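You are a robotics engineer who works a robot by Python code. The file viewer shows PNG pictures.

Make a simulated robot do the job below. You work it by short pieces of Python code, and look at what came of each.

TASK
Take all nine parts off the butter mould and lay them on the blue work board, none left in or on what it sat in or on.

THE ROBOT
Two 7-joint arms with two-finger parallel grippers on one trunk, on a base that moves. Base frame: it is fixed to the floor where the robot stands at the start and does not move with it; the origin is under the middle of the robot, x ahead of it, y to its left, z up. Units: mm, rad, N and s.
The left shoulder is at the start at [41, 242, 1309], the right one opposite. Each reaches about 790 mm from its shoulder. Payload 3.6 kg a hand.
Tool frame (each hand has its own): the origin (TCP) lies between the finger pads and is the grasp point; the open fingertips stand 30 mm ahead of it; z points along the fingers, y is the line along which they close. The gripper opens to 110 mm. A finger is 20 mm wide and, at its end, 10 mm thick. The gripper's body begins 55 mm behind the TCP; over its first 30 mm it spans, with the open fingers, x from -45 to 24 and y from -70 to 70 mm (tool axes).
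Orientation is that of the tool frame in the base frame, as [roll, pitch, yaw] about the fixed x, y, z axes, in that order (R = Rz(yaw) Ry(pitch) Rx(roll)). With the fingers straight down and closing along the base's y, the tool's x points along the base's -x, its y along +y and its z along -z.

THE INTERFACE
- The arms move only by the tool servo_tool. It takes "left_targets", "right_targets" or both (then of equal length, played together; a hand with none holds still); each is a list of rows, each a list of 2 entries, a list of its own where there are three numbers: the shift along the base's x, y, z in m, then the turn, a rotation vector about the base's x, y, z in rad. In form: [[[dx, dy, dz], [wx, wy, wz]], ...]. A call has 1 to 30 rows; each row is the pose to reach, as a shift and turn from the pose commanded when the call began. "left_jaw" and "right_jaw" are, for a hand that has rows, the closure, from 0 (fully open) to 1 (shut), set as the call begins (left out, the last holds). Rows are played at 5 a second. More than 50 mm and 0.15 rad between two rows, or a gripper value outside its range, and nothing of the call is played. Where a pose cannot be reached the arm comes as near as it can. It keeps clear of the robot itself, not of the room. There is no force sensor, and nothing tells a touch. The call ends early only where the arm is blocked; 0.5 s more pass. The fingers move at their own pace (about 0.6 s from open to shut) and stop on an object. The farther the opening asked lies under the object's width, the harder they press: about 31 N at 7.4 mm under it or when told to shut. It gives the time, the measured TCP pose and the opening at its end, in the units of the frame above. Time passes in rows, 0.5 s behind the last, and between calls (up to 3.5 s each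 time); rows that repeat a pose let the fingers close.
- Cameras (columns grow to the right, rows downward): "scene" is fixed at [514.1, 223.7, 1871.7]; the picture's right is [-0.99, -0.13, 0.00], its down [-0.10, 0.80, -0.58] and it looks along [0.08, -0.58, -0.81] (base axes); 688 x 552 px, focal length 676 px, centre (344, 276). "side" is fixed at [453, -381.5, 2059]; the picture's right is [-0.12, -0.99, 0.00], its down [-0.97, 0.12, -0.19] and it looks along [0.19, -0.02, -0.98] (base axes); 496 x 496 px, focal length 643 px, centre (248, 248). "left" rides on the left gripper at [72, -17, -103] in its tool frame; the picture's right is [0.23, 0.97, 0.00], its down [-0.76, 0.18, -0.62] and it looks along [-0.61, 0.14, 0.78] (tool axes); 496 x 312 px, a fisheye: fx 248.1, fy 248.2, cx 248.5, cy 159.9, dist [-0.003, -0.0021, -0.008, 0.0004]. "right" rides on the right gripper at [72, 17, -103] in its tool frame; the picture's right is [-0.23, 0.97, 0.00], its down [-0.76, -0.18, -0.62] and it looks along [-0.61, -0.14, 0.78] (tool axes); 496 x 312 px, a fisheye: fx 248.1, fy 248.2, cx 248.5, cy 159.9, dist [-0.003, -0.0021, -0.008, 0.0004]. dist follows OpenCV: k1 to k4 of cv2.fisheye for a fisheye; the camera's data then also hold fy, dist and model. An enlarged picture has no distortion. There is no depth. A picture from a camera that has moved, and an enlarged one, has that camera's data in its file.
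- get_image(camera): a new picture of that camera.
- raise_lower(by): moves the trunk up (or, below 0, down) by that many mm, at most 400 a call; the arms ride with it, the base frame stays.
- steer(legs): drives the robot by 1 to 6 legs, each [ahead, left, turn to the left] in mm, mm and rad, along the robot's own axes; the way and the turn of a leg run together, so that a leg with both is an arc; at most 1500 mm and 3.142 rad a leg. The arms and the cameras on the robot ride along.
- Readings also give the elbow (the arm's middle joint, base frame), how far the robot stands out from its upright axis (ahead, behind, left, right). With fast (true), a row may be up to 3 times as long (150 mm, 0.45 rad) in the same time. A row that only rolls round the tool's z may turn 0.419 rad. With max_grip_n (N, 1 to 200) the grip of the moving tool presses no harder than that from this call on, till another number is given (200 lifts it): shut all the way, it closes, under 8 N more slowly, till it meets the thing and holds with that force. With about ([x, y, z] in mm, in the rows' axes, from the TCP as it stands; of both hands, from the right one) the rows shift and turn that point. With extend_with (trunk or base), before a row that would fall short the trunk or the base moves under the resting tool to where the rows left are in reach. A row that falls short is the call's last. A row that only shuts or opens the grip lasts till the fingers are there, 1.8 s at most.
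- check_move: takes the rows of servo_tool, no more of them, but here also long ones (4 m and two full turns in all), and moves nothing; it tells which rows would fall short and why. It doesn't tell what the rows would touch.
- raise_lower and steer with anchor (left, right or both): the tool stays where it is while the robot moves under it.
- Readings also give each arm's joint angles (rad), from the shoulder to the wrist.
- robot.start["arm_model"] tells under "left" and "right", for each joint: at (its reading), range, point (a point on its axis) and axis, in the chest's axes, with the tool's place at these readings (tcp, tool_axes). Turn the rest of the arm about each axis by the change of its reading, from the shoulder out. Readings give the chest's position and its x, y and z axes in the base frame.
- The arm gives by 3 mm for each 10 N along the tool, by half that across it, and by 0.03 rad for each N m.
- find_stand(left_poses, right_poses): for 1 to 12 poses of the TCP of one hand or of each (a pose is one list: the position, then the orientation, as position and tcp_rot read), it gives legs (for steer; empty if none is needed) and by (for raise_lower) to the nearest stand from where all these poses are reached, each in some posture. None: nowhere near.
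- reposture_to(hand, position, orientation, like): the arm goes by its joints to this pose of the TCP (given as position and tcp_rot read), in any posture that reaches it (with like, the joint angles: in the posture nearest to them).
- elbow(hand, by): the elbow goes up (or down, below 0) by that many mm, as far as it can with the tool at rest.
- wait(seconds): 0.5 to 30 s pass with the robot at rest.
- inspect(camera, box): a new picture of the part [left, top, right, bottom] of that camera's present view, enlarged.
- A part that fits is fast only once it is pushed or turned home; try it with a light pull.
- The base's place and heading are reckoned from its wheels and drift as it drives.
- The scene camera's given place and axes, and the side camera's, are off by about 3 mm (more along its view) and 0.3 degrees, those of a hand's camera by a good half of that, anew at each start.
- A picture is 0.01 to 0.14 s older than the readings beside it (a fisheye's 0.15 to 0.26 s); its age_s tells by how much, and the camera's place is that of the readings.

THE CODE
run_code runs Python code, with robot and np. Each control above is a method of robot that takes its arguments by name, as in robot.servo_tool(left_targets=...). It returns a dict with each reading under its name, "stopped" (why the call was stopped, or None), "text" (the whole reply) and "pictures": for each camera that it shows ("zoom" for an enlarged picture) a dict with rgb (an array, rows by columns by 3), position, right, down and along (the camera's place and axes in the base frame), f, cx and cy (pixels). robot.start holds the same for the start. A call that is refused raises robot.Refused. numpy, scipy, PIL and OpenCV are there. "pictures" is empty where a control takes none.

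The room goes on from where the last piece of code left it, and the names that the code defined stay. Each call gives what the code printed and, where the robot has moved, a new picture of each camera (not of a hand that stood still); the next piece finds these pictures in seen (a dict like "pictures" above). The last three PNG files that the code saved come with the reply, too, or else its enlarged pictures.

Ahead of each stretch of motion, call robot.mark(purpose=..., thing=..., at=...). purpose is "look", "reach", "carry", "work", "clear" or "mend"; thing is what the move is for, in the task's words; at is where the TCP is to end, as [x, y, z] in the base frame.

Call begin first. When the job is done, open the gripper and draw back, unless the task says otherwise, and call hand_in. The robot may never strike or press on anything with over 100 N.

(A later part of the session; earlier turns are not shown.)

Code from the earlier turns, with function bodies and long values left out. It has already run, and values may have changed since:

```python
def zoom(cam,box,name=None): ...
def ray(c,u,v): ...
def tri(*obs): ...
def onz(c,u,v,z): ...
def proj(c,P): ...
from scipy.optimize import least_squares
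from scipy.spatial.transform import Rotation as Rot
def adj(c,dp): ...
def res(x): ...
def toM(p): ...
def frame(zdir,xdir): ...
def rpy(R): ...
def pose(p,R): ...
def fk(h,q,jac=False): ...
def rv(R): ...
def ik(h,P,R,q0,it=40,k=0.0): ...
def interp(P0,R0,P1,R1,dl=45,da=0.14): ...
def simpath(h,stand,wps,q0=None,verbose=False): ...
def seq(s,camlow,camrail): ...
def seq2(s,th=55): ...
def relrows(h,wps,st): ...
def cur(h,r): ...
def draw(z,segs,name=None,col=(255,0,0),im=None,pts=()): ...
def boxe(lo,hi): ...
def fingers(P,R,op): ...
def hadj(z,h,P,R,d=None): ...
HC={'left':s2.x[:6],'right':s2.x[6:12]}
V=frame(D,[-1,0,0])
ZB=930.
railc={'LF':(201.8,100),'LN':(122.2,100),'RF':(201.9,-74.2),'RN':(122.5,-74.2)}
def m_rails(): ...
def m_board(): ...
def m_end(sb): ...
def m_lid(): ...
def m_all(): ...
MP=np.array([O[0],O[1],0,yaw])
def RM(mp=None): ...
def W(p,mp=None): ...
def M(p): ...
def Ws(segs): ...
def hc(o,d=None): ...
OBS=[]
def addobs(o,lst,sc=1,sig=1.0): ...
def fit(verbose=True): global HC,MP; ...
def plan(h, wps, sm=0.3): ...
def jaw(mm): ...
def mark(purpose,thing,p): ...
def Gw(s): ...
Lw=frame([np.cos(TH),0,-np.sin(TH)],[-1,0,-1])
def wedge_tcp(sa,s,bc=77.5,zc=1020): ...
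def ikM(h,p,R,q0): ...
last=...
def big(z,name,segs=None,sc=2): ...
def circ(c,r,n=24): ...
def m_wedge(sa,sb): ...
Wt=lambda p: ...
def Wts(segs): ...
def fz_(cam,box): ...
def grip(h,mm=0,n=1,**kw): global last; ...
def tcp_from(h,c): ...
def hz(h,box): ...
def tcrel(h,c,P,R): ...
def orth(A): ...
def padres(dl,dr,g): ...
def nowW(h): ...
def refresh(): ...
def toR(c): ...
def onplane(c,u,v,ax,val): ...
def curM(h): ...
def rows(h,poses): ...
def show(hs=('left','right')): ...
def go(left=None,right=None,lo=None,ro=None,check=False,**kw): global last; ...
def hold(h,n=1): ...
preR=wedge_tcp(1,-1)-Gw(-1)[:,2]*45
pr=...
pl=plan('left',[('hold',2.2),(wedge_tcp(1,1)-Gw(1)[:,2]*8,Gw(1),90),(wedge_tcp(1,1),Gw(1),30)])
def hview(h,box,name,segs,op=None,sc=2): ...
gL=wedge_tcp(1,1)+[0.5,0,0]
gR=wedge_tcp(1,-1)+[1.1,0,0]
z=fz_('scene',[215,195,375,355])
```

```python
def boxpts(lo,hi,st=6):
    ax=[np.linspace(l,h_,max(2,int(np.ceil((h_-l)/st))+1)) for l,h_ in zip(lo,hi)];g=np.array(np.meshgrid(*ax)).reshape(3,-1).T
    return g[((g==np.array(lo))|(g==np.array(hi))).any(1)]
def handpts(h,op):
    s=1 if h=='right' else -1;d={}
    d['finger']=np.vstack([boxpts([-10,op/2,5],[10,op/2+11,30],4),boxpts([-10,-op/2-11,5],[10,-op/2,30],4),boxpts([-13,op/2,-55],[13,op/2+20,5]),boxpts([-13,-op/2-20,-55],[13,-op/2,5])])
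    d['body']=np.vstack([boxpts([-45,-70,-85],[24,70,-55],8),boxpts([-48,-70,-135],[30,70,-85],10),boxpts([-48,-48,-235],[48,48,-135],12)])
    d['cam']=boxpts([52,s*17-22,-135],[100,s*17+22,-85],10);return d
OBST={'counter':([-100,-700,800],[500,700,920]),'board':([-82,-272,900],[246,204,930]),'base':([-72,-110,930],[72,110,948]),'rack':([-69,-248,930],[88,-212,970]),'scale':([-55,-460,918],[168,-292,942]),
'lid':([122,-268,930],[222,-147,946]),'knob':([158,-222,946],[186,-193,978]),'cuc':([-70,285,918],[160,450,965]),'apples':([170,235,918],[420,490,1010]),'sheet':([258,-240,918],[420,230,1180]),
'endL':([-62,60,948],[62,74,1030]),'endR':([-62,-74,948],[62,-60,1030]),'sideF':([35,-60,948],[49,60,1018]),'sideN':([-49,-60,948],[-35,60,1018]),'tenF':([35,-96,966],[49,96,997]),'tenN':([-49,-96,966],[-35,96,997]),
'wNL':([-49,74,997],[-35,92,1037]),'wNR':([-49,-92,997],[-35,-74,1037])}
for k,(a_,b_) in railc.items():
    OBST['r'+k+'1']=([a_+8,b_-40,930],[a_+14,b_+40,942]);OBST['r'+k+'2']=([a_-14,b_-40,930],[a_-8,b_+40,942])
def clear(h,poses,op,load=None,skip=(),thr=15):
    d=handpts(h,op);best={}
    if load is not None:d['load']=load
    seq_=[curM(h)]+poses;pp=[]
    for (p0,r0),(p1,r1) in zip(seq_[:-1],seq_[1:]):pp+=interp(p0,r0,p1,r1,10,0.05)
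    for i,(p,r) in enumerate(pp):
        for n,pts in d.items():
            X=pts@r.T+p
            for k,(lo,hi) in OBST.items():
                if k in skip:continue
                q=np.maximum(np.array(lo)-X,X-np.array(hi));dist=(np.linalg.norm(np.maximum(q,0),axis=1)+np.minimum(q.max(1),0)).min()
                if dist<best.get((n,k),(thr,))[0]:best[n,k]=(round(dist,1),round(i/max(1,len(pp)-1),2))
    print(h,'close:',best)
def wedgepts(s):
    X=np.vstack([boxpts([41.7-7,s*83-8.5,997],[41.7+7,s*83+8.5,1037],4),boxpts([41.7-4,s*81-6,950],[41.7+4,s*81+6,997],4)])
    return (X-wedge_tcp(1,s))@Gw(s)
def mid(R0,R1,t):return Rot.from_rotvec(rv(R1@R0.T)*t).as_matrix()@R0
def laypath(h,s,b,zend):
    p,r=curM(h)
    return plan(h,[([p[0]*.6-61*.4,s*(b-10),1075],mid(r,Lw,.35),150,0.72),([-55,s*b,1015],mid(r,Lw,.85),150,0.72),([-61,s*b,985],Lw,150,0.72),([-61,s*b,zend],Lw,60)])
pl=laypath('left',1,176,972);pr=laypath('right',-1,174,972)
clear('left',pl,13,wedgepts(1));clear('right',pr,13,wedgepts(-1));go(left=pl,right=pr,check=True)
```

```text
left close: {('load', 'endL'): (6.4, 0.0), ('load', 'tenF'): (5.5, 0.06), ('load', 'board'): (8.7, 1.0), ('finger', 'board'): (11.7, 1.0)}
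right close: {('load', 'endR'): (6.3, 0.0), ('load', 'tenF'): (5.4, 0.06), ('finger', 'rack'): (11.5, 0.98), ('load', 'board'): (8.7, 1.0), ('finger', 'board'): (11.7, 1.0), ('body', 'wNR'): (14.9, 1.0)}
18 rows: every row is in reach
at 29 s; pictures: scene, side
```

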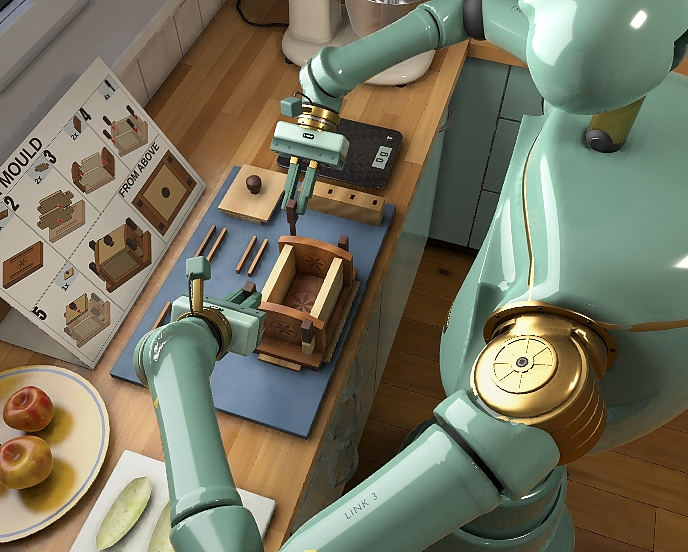

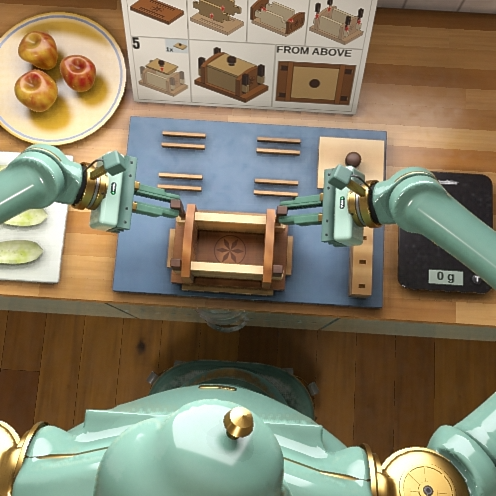

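```python
mark('carry','far wedges',[-61,176,963.5]);go(left=pl,right=pr)
def wedgesegs(h,s):
    p,r=curM(h);sg=boxe([41.7-6.8,s*83-8.5,997],[41.7+6.8,s*83+8.5,1037])
    f=lambda X:p+r@(Gw(s).T@(X-wedge_tcp(1,s)));return [(f(a),f(b)) for a,b in sg]
oa=hview('left',[175,40,325,190],'a.png',wedgesegs('left',1)+m_board(),sc=1)
ob=hview('right',[170,40,320,190],'b.png',wedgesegs('right',-1)+m_board(),sc=1)
z=fz_('side',[100,190,390,330]);big(z,'c.png',sc=2)
```

```text
18 rows
left cmd [-61. 176. 972.] read-cmd [-1.   2.  -0.2] cam-cmd [-2.   0.6 -0.4] rot err mrad [ 3. -2. -3.] open 12.9 q [ 1.07  0.86 -1.86  2.45  0.77 -1.87  2.35]
right cmd [ -61. -174.  972.] read-cmd [-0.3 -0.5  0.4] cam-cmd [-1.6  0.9 -0.2] rot err mrad [ 1. -1. -4.] open 13.0 q [ 1.07  0.85 -1.85  2.45  0.78 -1.87  2.36]
t 33.0 stopped None chest [-361.3    1.2 1312. ]
at 33 s; pictures: scene, right, left, side, a.png, b.png, c.png
```

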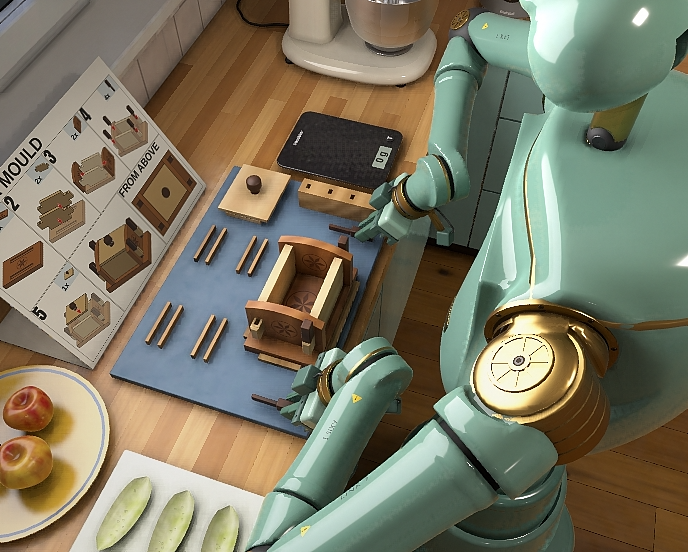

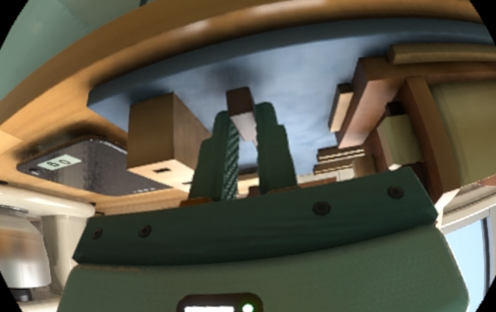

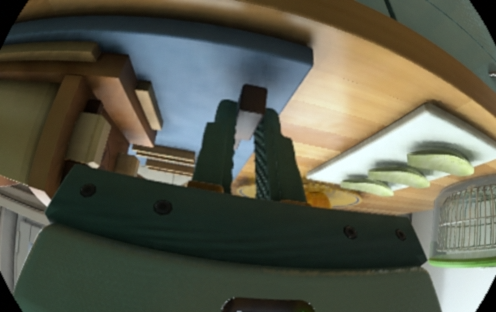

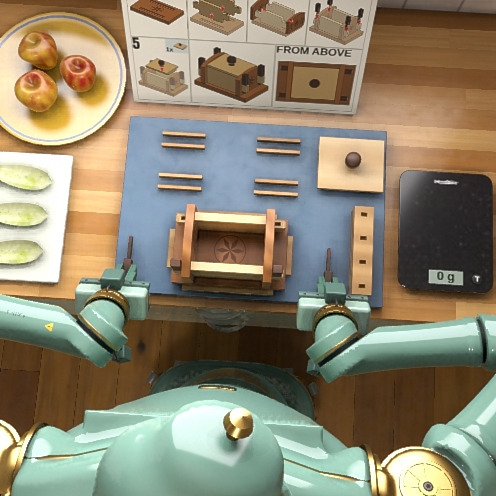

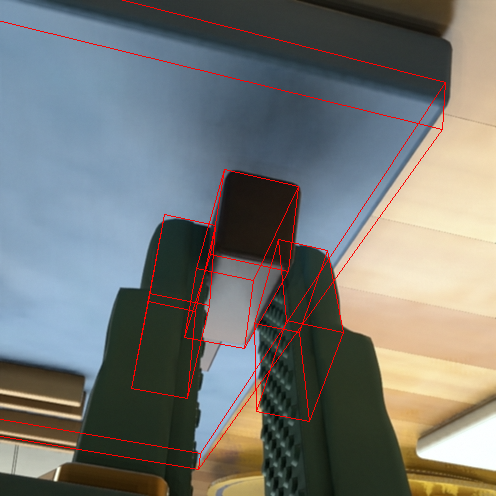

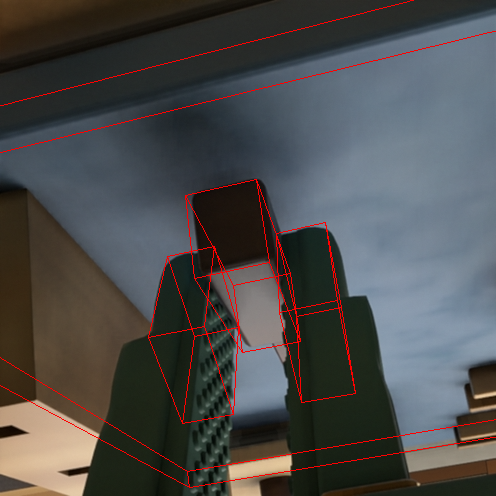

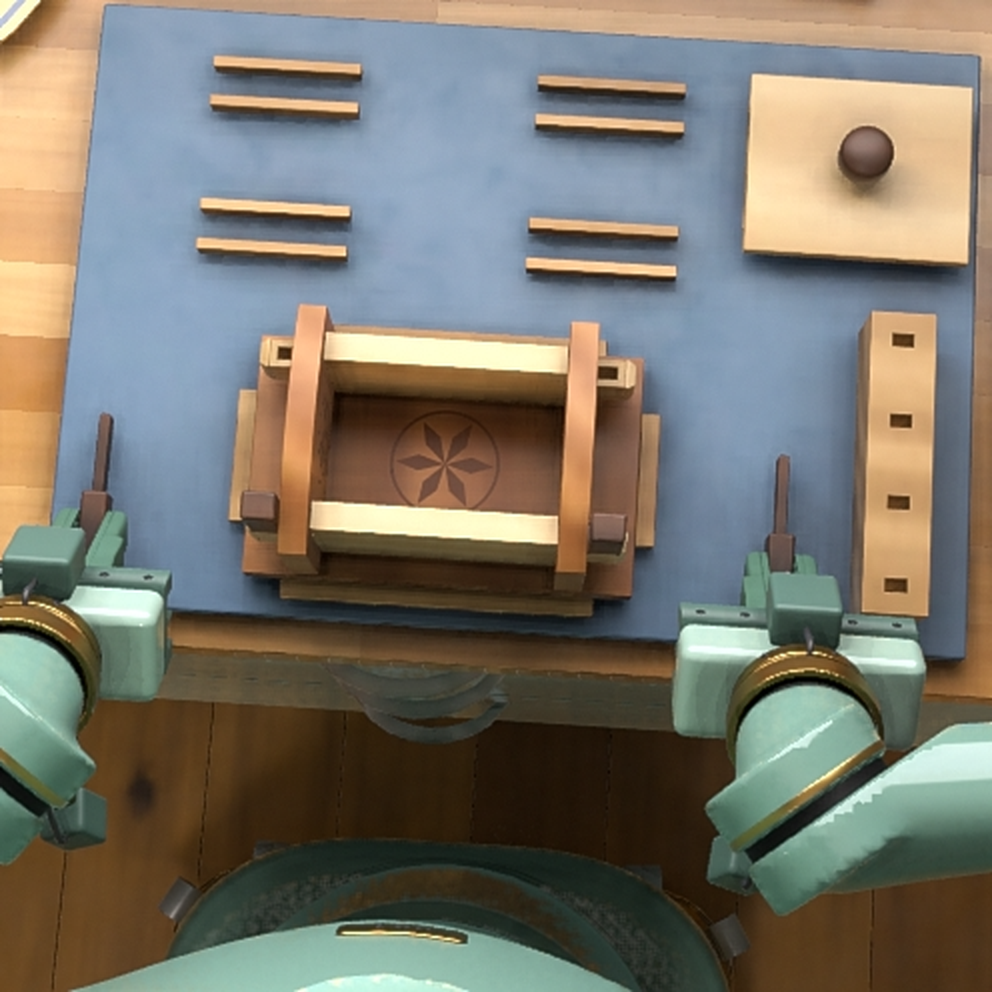

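```python
zside=toR(z)
oa2=hz('left',[0,0,330,200]);ob2=hz('right',[70,0,420,200])
mm=m_board()+m_end(1)+m_end(-1)+m_rails()+m_wedge(-1,1)+m_wedge(-1,-1)
oa3=hz('left',[40,20,200,180]);ob3=hz('right',[290,20,450,180])
big(hc(oa3),'a.png',Ws(mm));big(hc(ob3),'b.png',Ws(mm))
p,e=tri((hc(ob),27,190),(zside,855/2,596/2));print(M(p),e)
print([onplane(zside,u/2,v/2,2,930).round(1) for u,v in[(965,658),(400,621),(175,610),(980,57),(105,5)]])
print([onplane(hc(oa),u,v,0,-82.5).round(1) for u,v in[(449,103),(450,45),(100,22)]],[onplane(hc(ob),u,v,0,-82.5).round(1) for u,v in[(0,136),(495,12),(0,75)]])
```

```text
[ -51.42 -218.88  916.76] 1.7266503454671427
[array([ -80.9, -272.9,  930. ]), array([-80.7,  18.4, 930. ]), array([-82.5, 134.9, 930. ]), array([ 245.4, -272.4,  930. ]), array([244.8, 203.8, 930. ])]
[array([-82.5, 204.5, 925.2]), array([-82.5, 204. , 912.9]), array([-82.5, 144.9, 926.4])] [array([ -82.5, -209.8,  927.5]), array([ -82.5, -123.9,  927.4]), array([ -82.5, -209.5,  914.4])]
at 33 s; pictures: a.png, b.png
```

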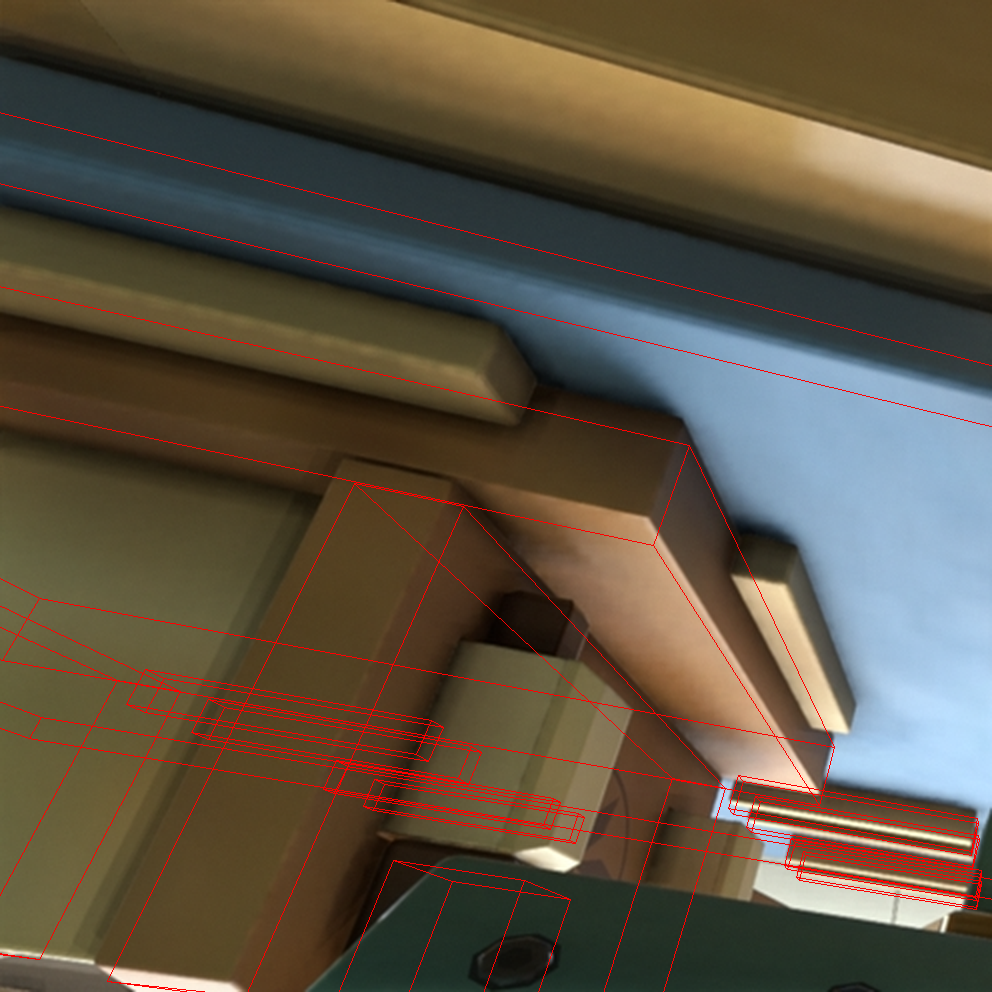

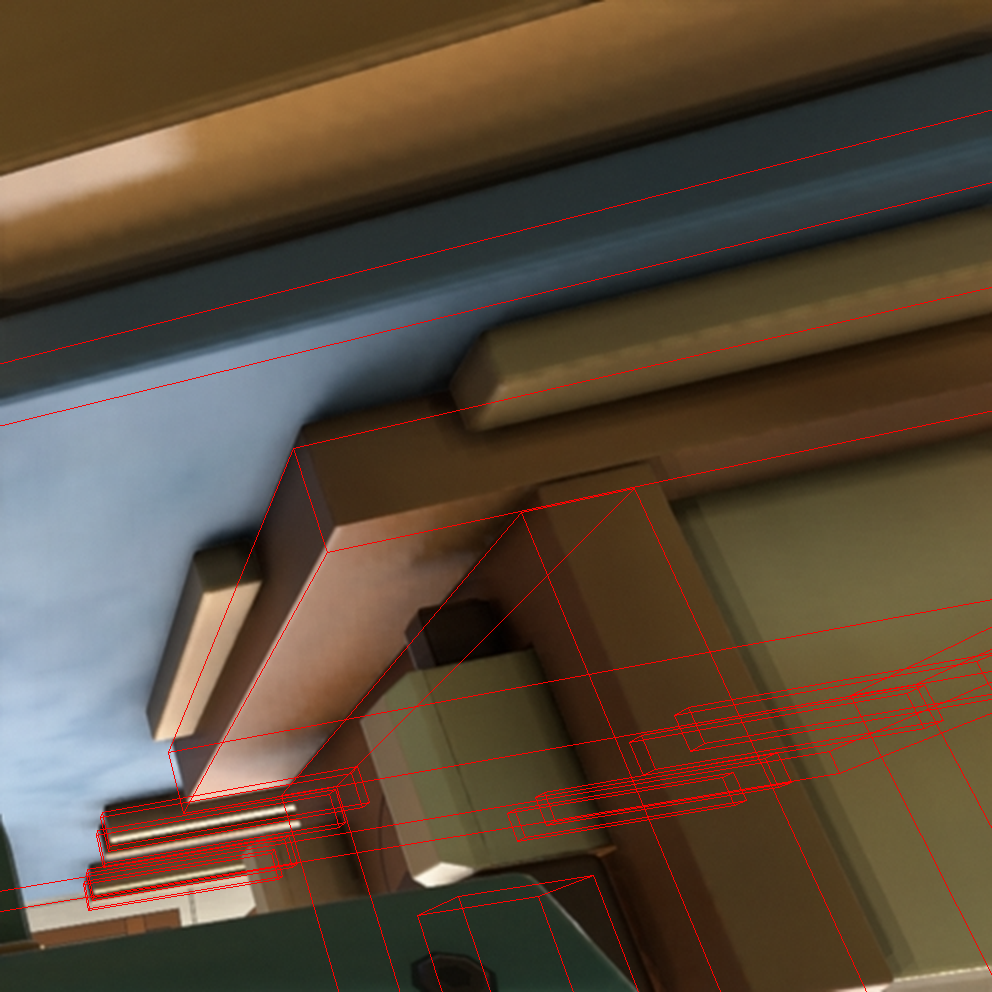

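```python
addobs(oa3,[((-62,99.5,948),(648,516)),((-62,99.5,930),(681,417)),((-61.6,74,948),(453,481)),((-61.6,60,948),(341,459)),((-61.6,60,1017.6),(100,963)),((-61.6,74,1017.6),(237,984)),((62,99.5,948),(819,786))],2,1.5)
addobs(ob3,[((-62,-99.5,948),(335,527)),((-62,-99.5,930),(302,426)),((-61.6,-74,948),(537,485)),((-61.6,-60,948),(648,463)),((62,-99.5,948),(188,801)),((-61.6,-74,1017.6),(893,980))],2,1.5)
SC=np.array([1.,1.])
def fit2():
    global MP,HC,SC,G3
    keys=[];
    for o,*_ in OBS:
        k=tuple(np.round(o['z']['position'],1))
        if k not in keys:keys.append(k)
    grp={}
    for o,p,uv,sig in OBS:grp.setdefault(id(o),[o,[],[],[]]);g=grp[id(o)];g[1].append(p);g[2].append(uv);g[3].append(sig)
    def rs(x):
        mp=x[:4];d={'left':x[4:10],'right':x[10:16]};r=padres(d['left'],d['right'],x[16:19]);sc=x[19:21];nu=x[21:].reshape(-1,6);A=RM(mp)
        for o,p,uv,sig in grp.values():
            c=adj(hc(o,d[o['h']]),nu[keys.index(tuple(np.round(o['z']['position'],1)))])
            X=((np.array(p)-[0,0,980])*[sc[0],sc[0],sc[1]]+[0,0,980])@A.T+mp[:3]-c['position'];zz=X@c['along']
            r+=list(((np.c_[X@c['right']/zz*c['f']+c['cx'],X@c['down']/zz*c['f']+c['cy']]-np.array(uv))/np.array(sig)[:,None]).ravel())
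        r+=[(sc[0]-1)/.006,(sc[1]-1)/.02]+list((nu/[.6,.6,.6,.0015,.0015,.0015]).ravel())
        return np.array(r)
    s=least_squares(rs,np.r_[MP,HC['left'],HC['right'],0,1,0,SC,np.zeros(6*len(keys))],x_scale='jac',loss='soft_l1',f_scale=2)
    MP=s.x[:4];HC={'left':s.x[4:10],'right':s.x[10:16]};SC=s.x[19:21];G3=s.x[16:19]
    print('MP',MP[:3],'%.4f'%MP[3],'L',HC['left'][:3],HC['left'][3:]*1e3,'R',HC['right'][:3],HC['right'][3:]*1e3,G3,'scale',(SC-1)*100,'rms',np.sqrt(np.mean(s.fun**2)));print(s.x[21:].reshape(-1,6)*[1,1,1,1e3,1e3,1e3])
MPold=MP.copy();print(MPold);fit2()
print(curM('left')[0],curM('right')[0])
big(hc(oa3),'a.png',Ws(mm));big(hc(ob3),'b.png',Ws(mm))
```

```text
[ 664.25 -377.41   -1.1    -0.2 ]
MP [ 664.56 -377.51   -3.82] -0.1962 L [-1.02  1.6   2.18] [-1.93 -1.7  -1.79] R [ 0.73  0.61 -0.22] [ 0.76  1.25 -1.76] [-0.35  0.79 -0.18] scale [0.18 0.84] rms 2.8932120602581803
[[-0.75 -0.26 -0.1   0.17  2.27  0.5 ]
 [ 0.12  0.23  0.22  1.17 -0.59  0.77]
 [ 0.44  0.57 -0.61  1.11 -0.51  0.93]
 [-0.34 -0.21 -1.14 -1.14  0.43 -0.51]
 [-0.35  0.16  0.4  -0.27  0.3  -0.73]
 [ 0.67  0.6   0.54  1.12 -3.11  0.39]
 [ 0.19 -1.72  0.4   1.13  0.1  -1.03]]
[-61.39 176.01 974.72] [ -61.26 -173.99  974.72]
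at 33 s; pictures: a.png, b.png
```

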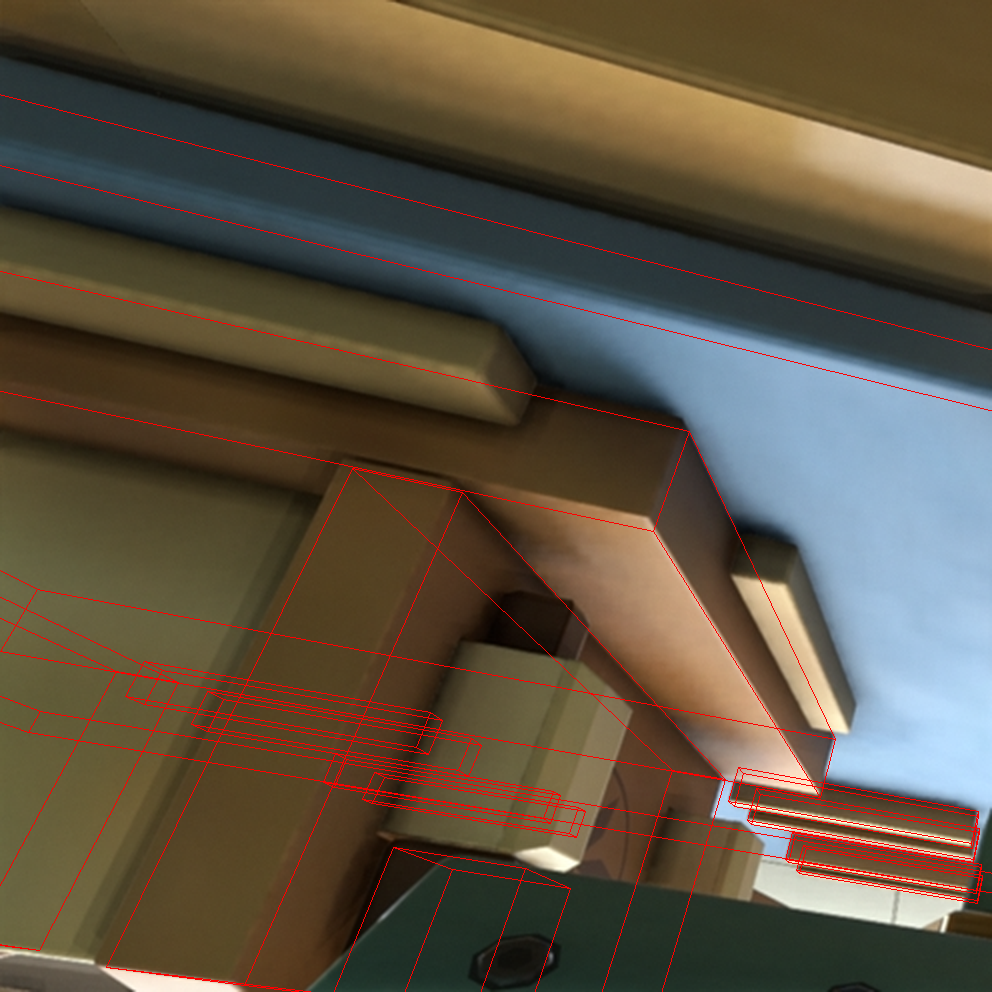

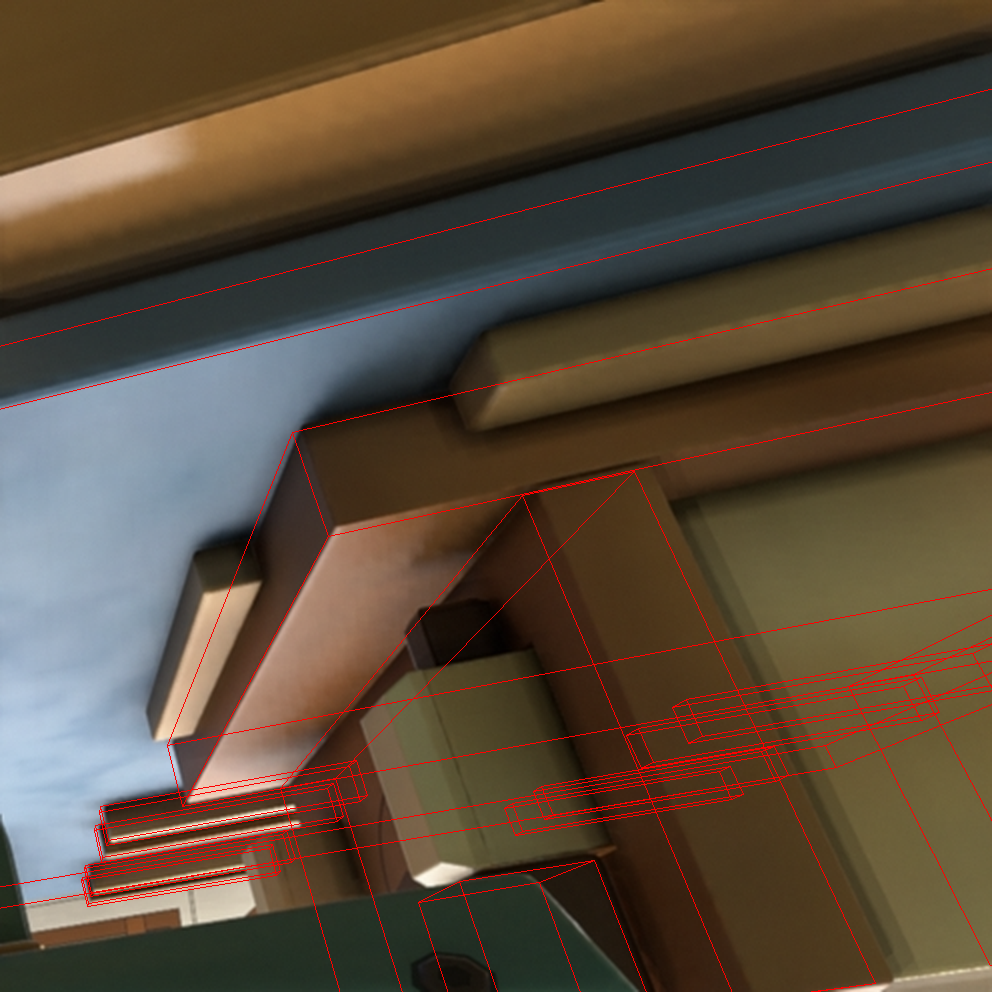

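```python
mark('carry','far wedges',[-61,176,962.3])
go(left=plan('left',[([-61,176,962.3],Lw,22)]),right=plan('right',[([-61,-174,962.3],Lw,22)]))
oa=hview('left',[175,40,325,190],'a.png',wedgesegs('left',1)+m_board(),sc=1)
ob=hview('right',[170,40,320,190],'b.png',wedgesegs('right',-1)+m_board(),sc=1)
z=fz_('scene',[235,360,335,440]);big(z,'c.png',sc=1)
```

```text
5 rows
left cmd [-61.  176.  962.3] read-cmd [-0.1  0.8  0.9] cam-cmd [-1.5  0.   0.1] rot err mrad [ 3. -2. -2.] open 12.9 q [ 1.05  0.85 -1.87  2.42  0.73 -1.84  2.34]
right cmd [ -61.  -174.   962.3] read-cmd [-1.  -1.   1.6] cam-cmd [-1.1  0.8  2.6] rot err mrad [ 2. -3. -5.] open 13.0 q [ 1.07  0.84 -1.89  2.42  0.74 -1.84  2.36]
t 34.2 stopped None chest [-362.     1.1 1314.7]
at 34 s; pictures: scene, right, left, side, a.png, b.png, c.png
```

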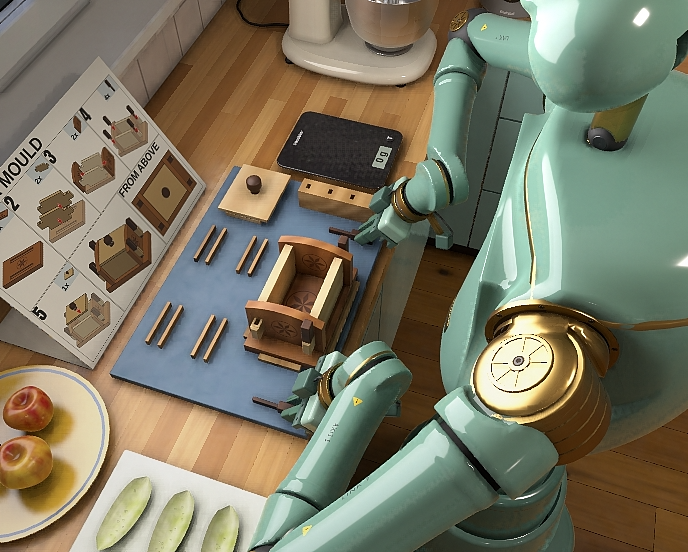

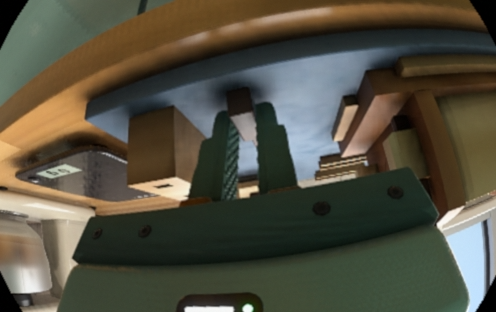

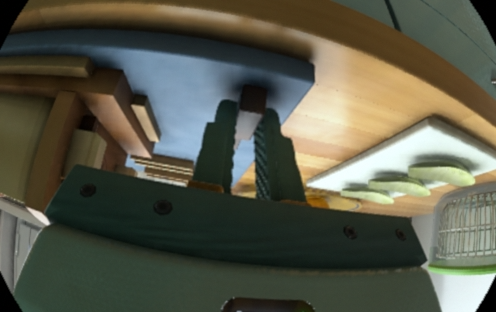

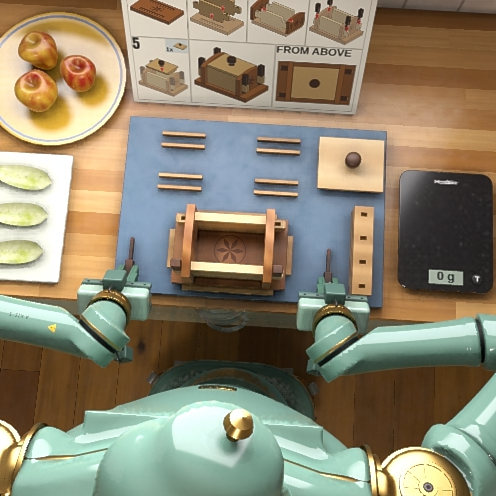

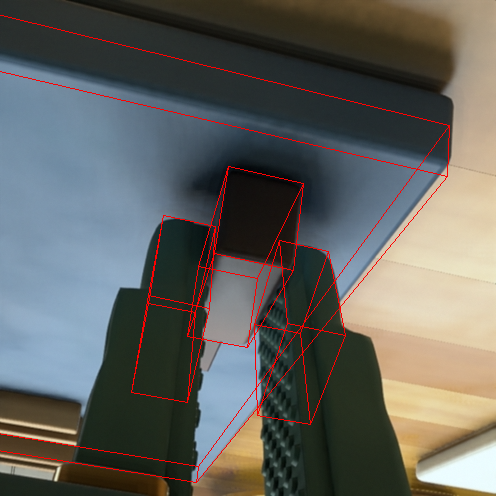

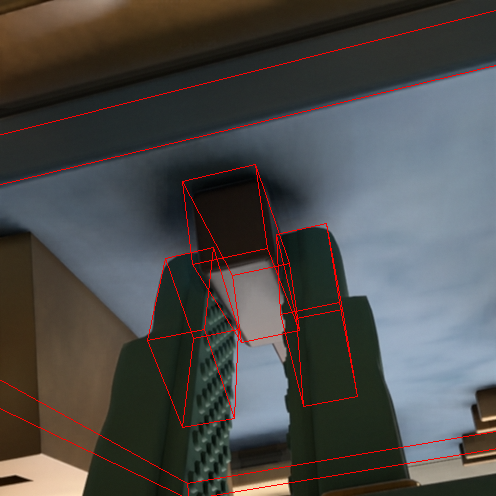

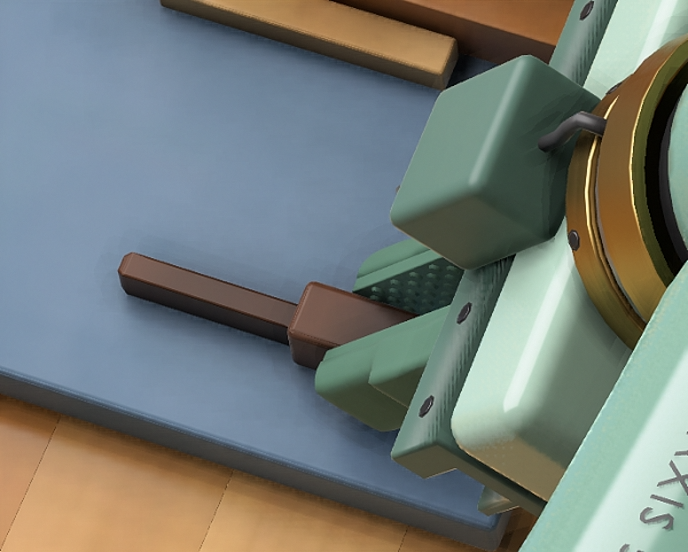

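```python
OBST['w1L']=([-72,168,930],[18,184,947]);OBST['w1R']=([-72,-182,930],[18,-166,947])
def towedge(h,s):
    p,r=curM(h);g=wedge_tcp(-1,s)+[0.6,0,1];G=Gw(s)
    return plan(h,[(p+[-4,0,26],r,90),([-58,s*172,1035],mid(r,G,.5),150,0.72),(g-G[:,2]*40,G,150,0.72),(g-G[:,2]*8,G,90),(g,G,30)])
pl=towedge('left',1);pr=towedge('right',-1)
clear('left',pl,28);clear('right',pr,28);go(left=pl,right=pr,check=True)
```

```text
left close: {('finger', 'board'): (7.9, 0.0), ('finger', 'w1L'): (5.9, 0.02), ('finger', 'wNL'): (6.1, 0.94), ('finger', 'endL'): (3.5, 1.0), ('finger', 'tenN'): (9.8, 1.0)}
right close: {('finger', 'board'): (7.9, 0.0), ('finger', 'rack'): (4.0, 0.0), ('finger', 'w1R'): (5.9, 0.02), ('body', 'wNR'): (14.4, 0.0), ('finger', 'wNR'): (6.1, 0.94), ('finger', 'endR'): (3.5, 1.0), ('finger', 'tenN'): (9.8, 1.0)}
21 rows: every row is in reach
at 34 s; pictures: scene, side
```

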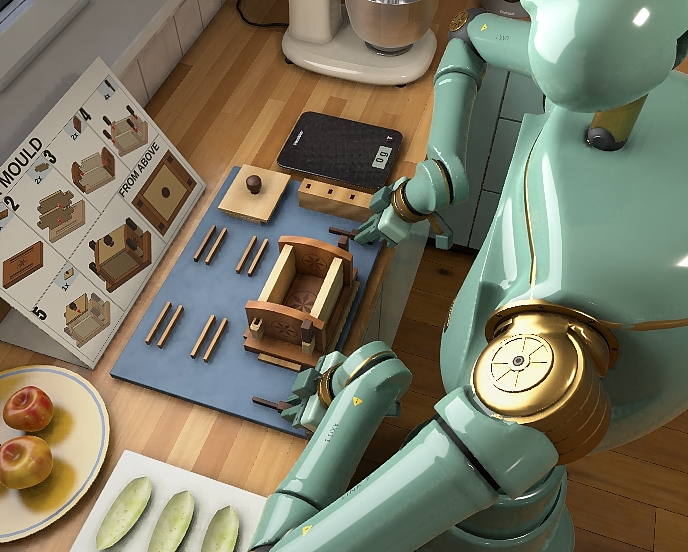

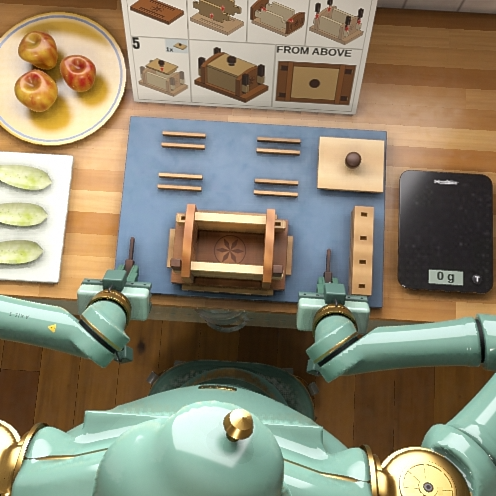

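```python
mark('clear','far wedges',[-65,176,988]);go(left=hold('left'),right=hold('right'),lo=28,ro=28)
mark('reach','near wedges',pl[-1][0]);go(left=pl,right=pr)
oa=hview('left',[175,40,325,190],'a.png',m_end(1)+m_wedge(-1,1))
ob=hview('right',[170,40,320,190],'b.png',m_end(-1)+m_wedge(-1,-1))
z=fz_('side',[100,190,390,330]);big(z,'c.png',sc=2)
```

```text
1 rows
left cmd [-61.  176.  962.3] read-cmd [-2.3  1.6 -0.9] cam-cmd [-1.  -0.5 -1.1] rot err mrad [ 3. -1. -1.] open 27.8 q [ 1.05  0.85 -1.87  2.42  0.73 -1.84  2.34]
right cmd [ -61.  -174.   962.3] read-cmd [ 0.2 -2.  -0.2] cam-cmd [-0.1 -0.6 -0.3] rot err mrad [-1.  3.  0.] open 27.7 q [ 1.07  0.84 -1.89  2.42  0.74 -1.83  2.35]
t 34.9 stopped None chest [-361.7    1.  1314.4]
21 rows
left cmd [ -41.1  107.8 1030. ] read-cmd [-0.7  0.6 -1.3] cam-cmd [-2.1 -0.7 -0.9] rot err mrad [ 4. -2. -2.] open 27.8 q [ 0.98  1.05 -1.43  2.11  1.99 -0.7   2.39]
right cmd [ -41.1 -107.8 1030. ] read-cmd [-0.2  0.8 -1.5] cam-cmd [-0.9  0.1 -0.7] rot err mrad [-1. -1. -3.] open 27.7 q [ 1.    1.05 -1.46  2.11  2.   -0.69  2.38]
t 39.5 stopped None chest [-361.4    1.1 1314.7]
at 40 s; pictures: scene, right, left, side, a.png, b.png, c.png
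```

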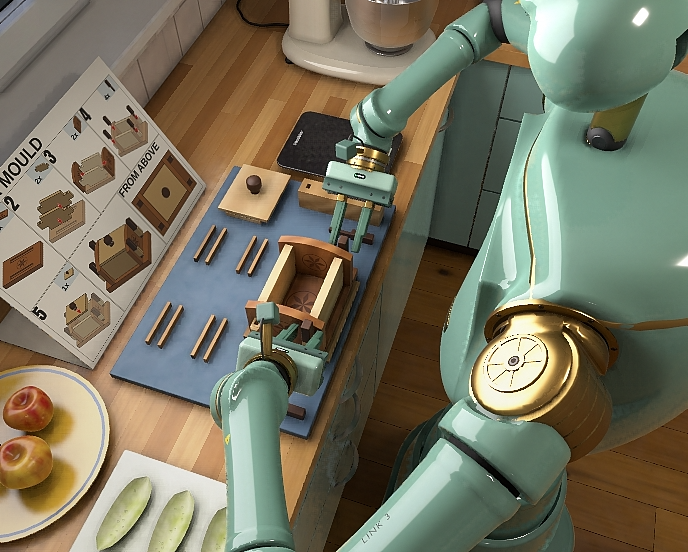

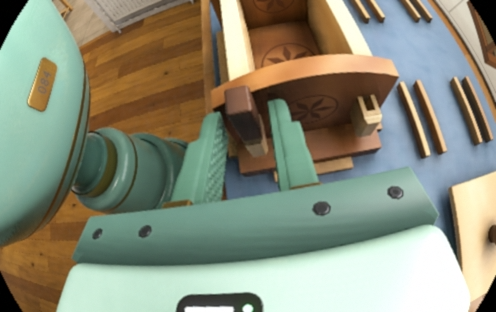

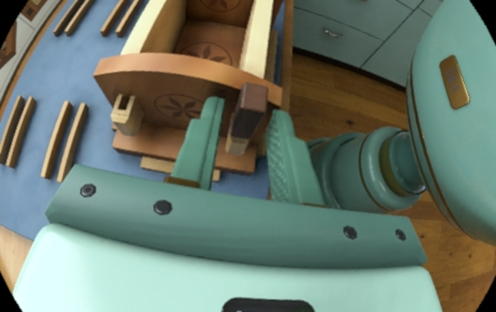

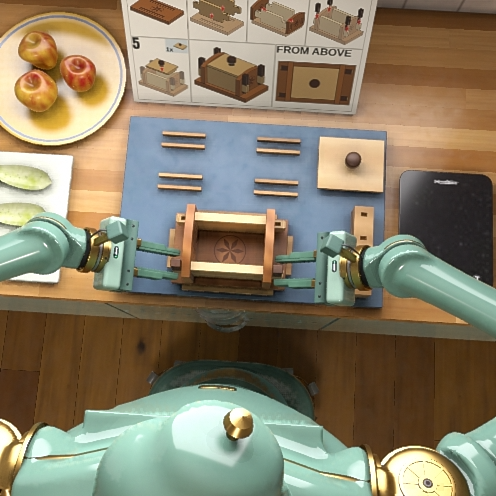

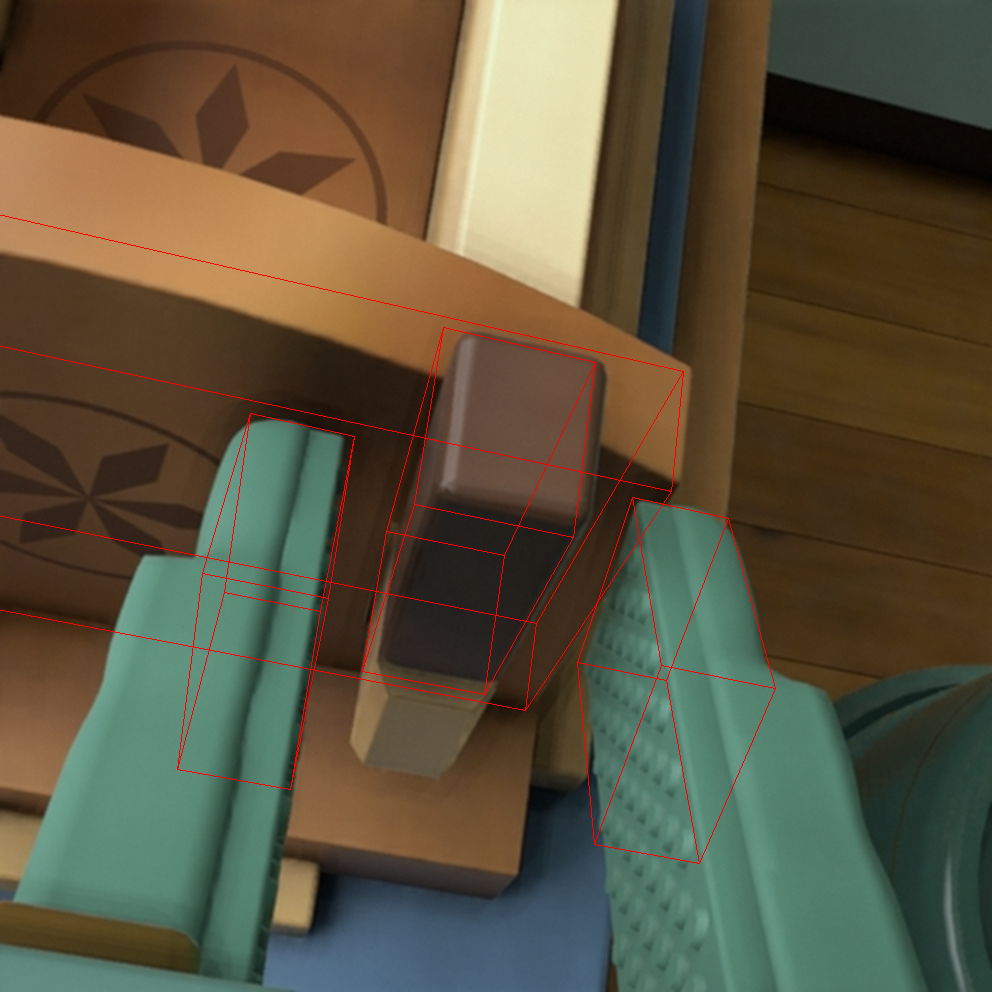

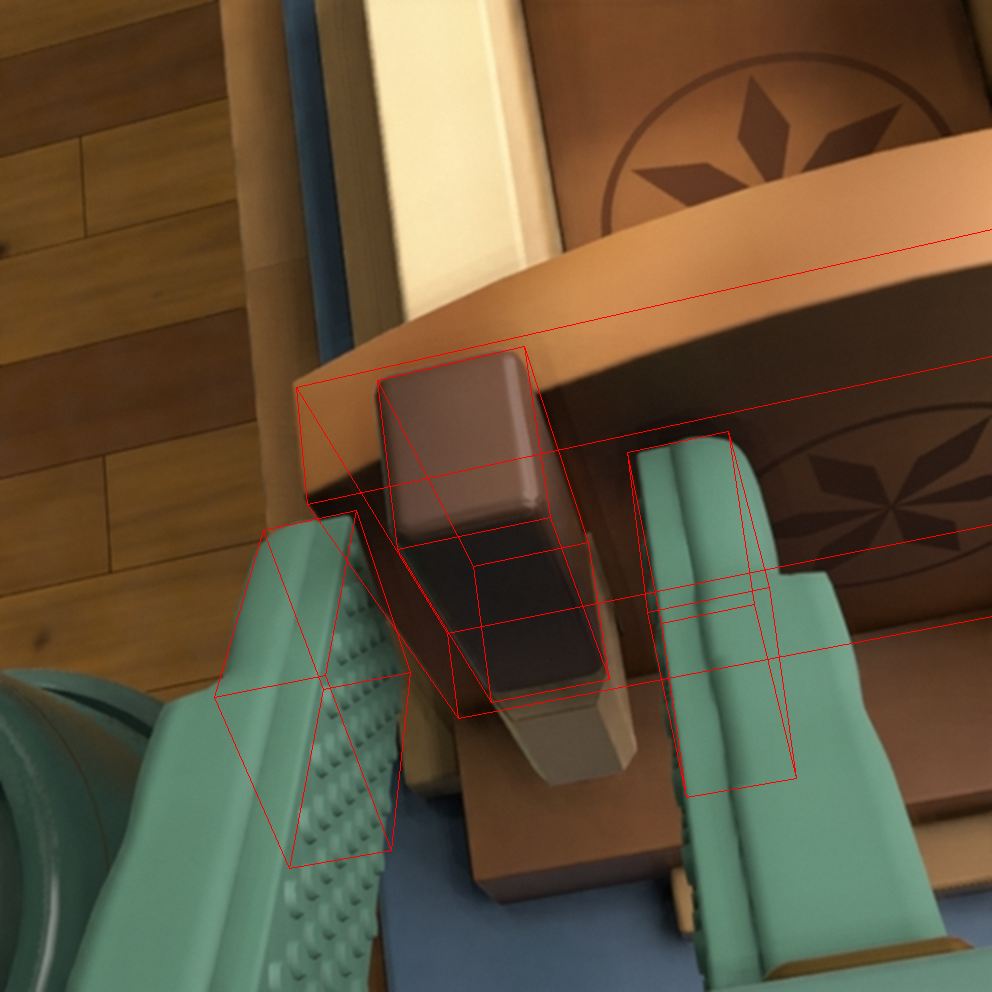

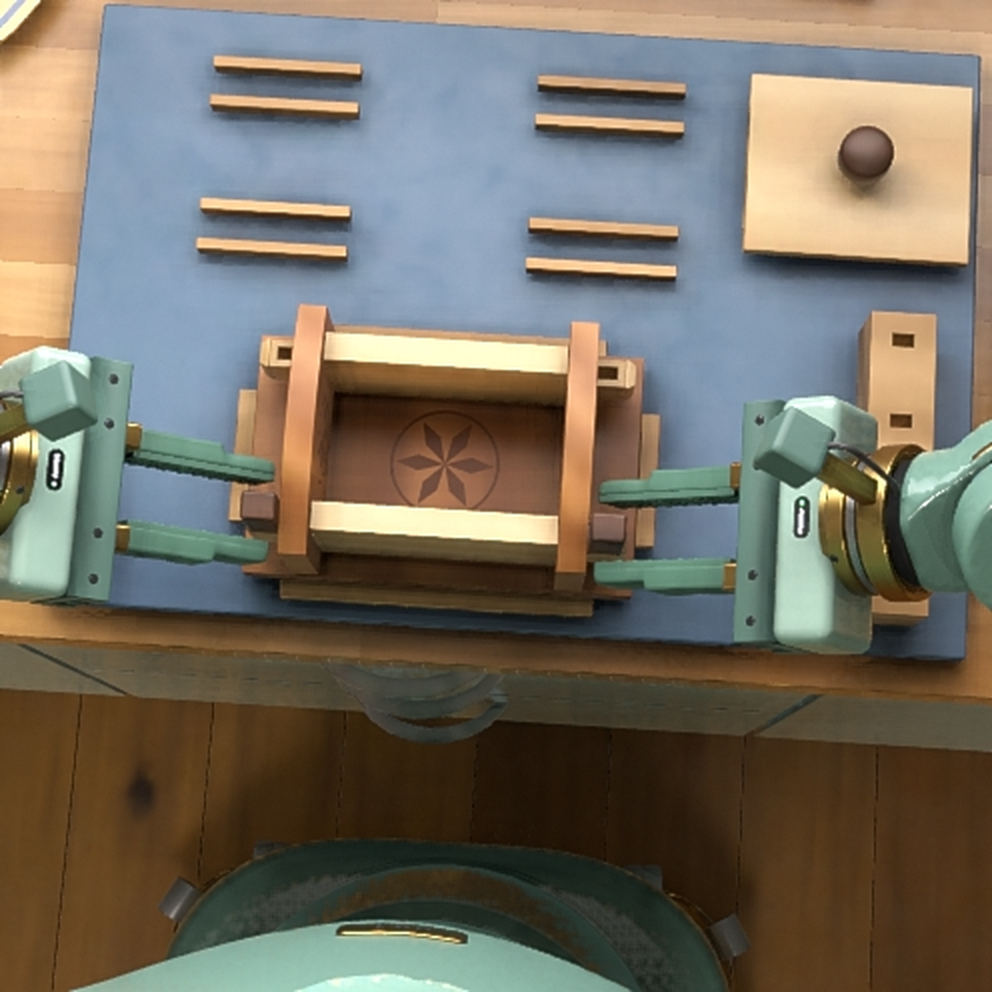

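```python
gL=curM('left')[0];gR=curM('right')[0]
mark('work','near wedges',gL+[0,0,60])
go(left=hold('left',2),right=hold('right',2),lo=0,ro=0)
assert 11<last['left_opening']<15 and 11<last['right_opening']<15
go(left=plan('left',[(gL+[0,0,14],Gw(1),28),(gL+[0,0,61],Gw(1),60)]),right=plan('right',[(gR+[0,0,14],Gw(-1),28),(gR+[0,0,61],Gw(-1),60)]))
del OBST['wNL'],OBST['wNR']
def laypath2(h,s,b,zend):
    p,r=curM(h)
    return plan(h,[([-48,s*(b+14),1080],mid(r,Lw,.35),150,0.72),([-60,s*(b+8),1020],mid(r,Lw,.85),150,0.72),([-62,s*b,988],Lw,150,0.72),([-62,s*b,971],Lw,60),([-62,s*b,zend],Lw,22)])
pl=laypath2('left',1,140,962.8);pr=laypath2('right',-1,139,963.2)
clear('left',pl,13,wedgepts(1));clear('right',pr,13,wedgepts(-1));go(left=pl,right=pr,check=True)
z=fz_('scene',[225,205,385,365]);big(z,'c.png',sc=1)
oa=hview('left',[175,40,325,190],'a.png',wedgesegs('left',1),sc=1)
ob=hview('right',[170,40,320,190],'b.png',wedgesegs('right',-1),sc=1)
```

```text
2 rows
left cmd [ -41.1  107.8 1030. ] read-cmd [-1.4 -0.8 -0.1] cam-cmd [-1.8  0.2 -0.4] rot err mrad [ 4. -1. -3.] open 12.8 q [ 0.98  1.05 -1.43  2.11  1.99 -0.71  2.39]
right cmd [ -41.1 -107.8 1030. ] read-cmd [-0.3  0.6 -1.5] cam-cmd [-1.1  0.5 -0.1] rot err mrad [-3.  0. -1.] open 12.9 q [ 1.    1.06 -1.46  2.11  2.   -0.69  2.38]
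t 40.7 stopped None chest [-361.4    1.1 1314.7]
8 rows
left cmd [ -41.1  107.8 1091. ] read-cmd [-1.3  0.5 -1.1] cam-cmd [-0.5  1.2  0.5] rot err mrad [ 4. -1. -3.] open 12.8 q [ 1.11  1.1  -1.39  2.22  2.04 -0.79  2.56]
right cmd [ -41.1 -107.8 1091. ] read-cmd [-1.2  0.2 -0.2] cam-cmd [ 0.1  1.1 -0.9] rot err mrad [-3. -0. -1.] open 12.9 q [ 1.13  1.1  -1.42  2.22  2.04 -0.77  2.55]
t 42.7 stopped None chest [-361.4    1.1 1314.7]
left close: {('load', 'endL'): (5.7, 0.0), ('load', 'tenN'): (8.8, 0.08), ('finger', 'base'): (4.8, 1.0), ('finger', 'w1L'): (4.5, 1.0), ('body', 'endL'): (1.0, 1.0), ('finger', 'board'): (2.5, 1.0), ('load', 'board'): (-0.5, 1.0), ('load', 'counter'): (9.5, 1.0), ('finger', 'counter'): (12.5, 1.0)}
right close: {('load', 'endR'): (5.6, 0.0), ('load', 'tenN'): (8.6, 0.08), ('finger', 'base'): (4.4, 1.0), ('finger', 'w1R'): (4.7, 1.0), ('body', 'endR'): (1.0, 1.0), ('load', 'board'): (-0.1, 1.0), ('finger', 'board'): (2.9, 1.0), ('load', 'counter'): (9.9, 1.0), ('finger', 'counter'): (12.9, 1.0)}
20 rows: every row is in reach
at 43 s; pictures: scene, right, left, side, c.png, a.png, b.png
```

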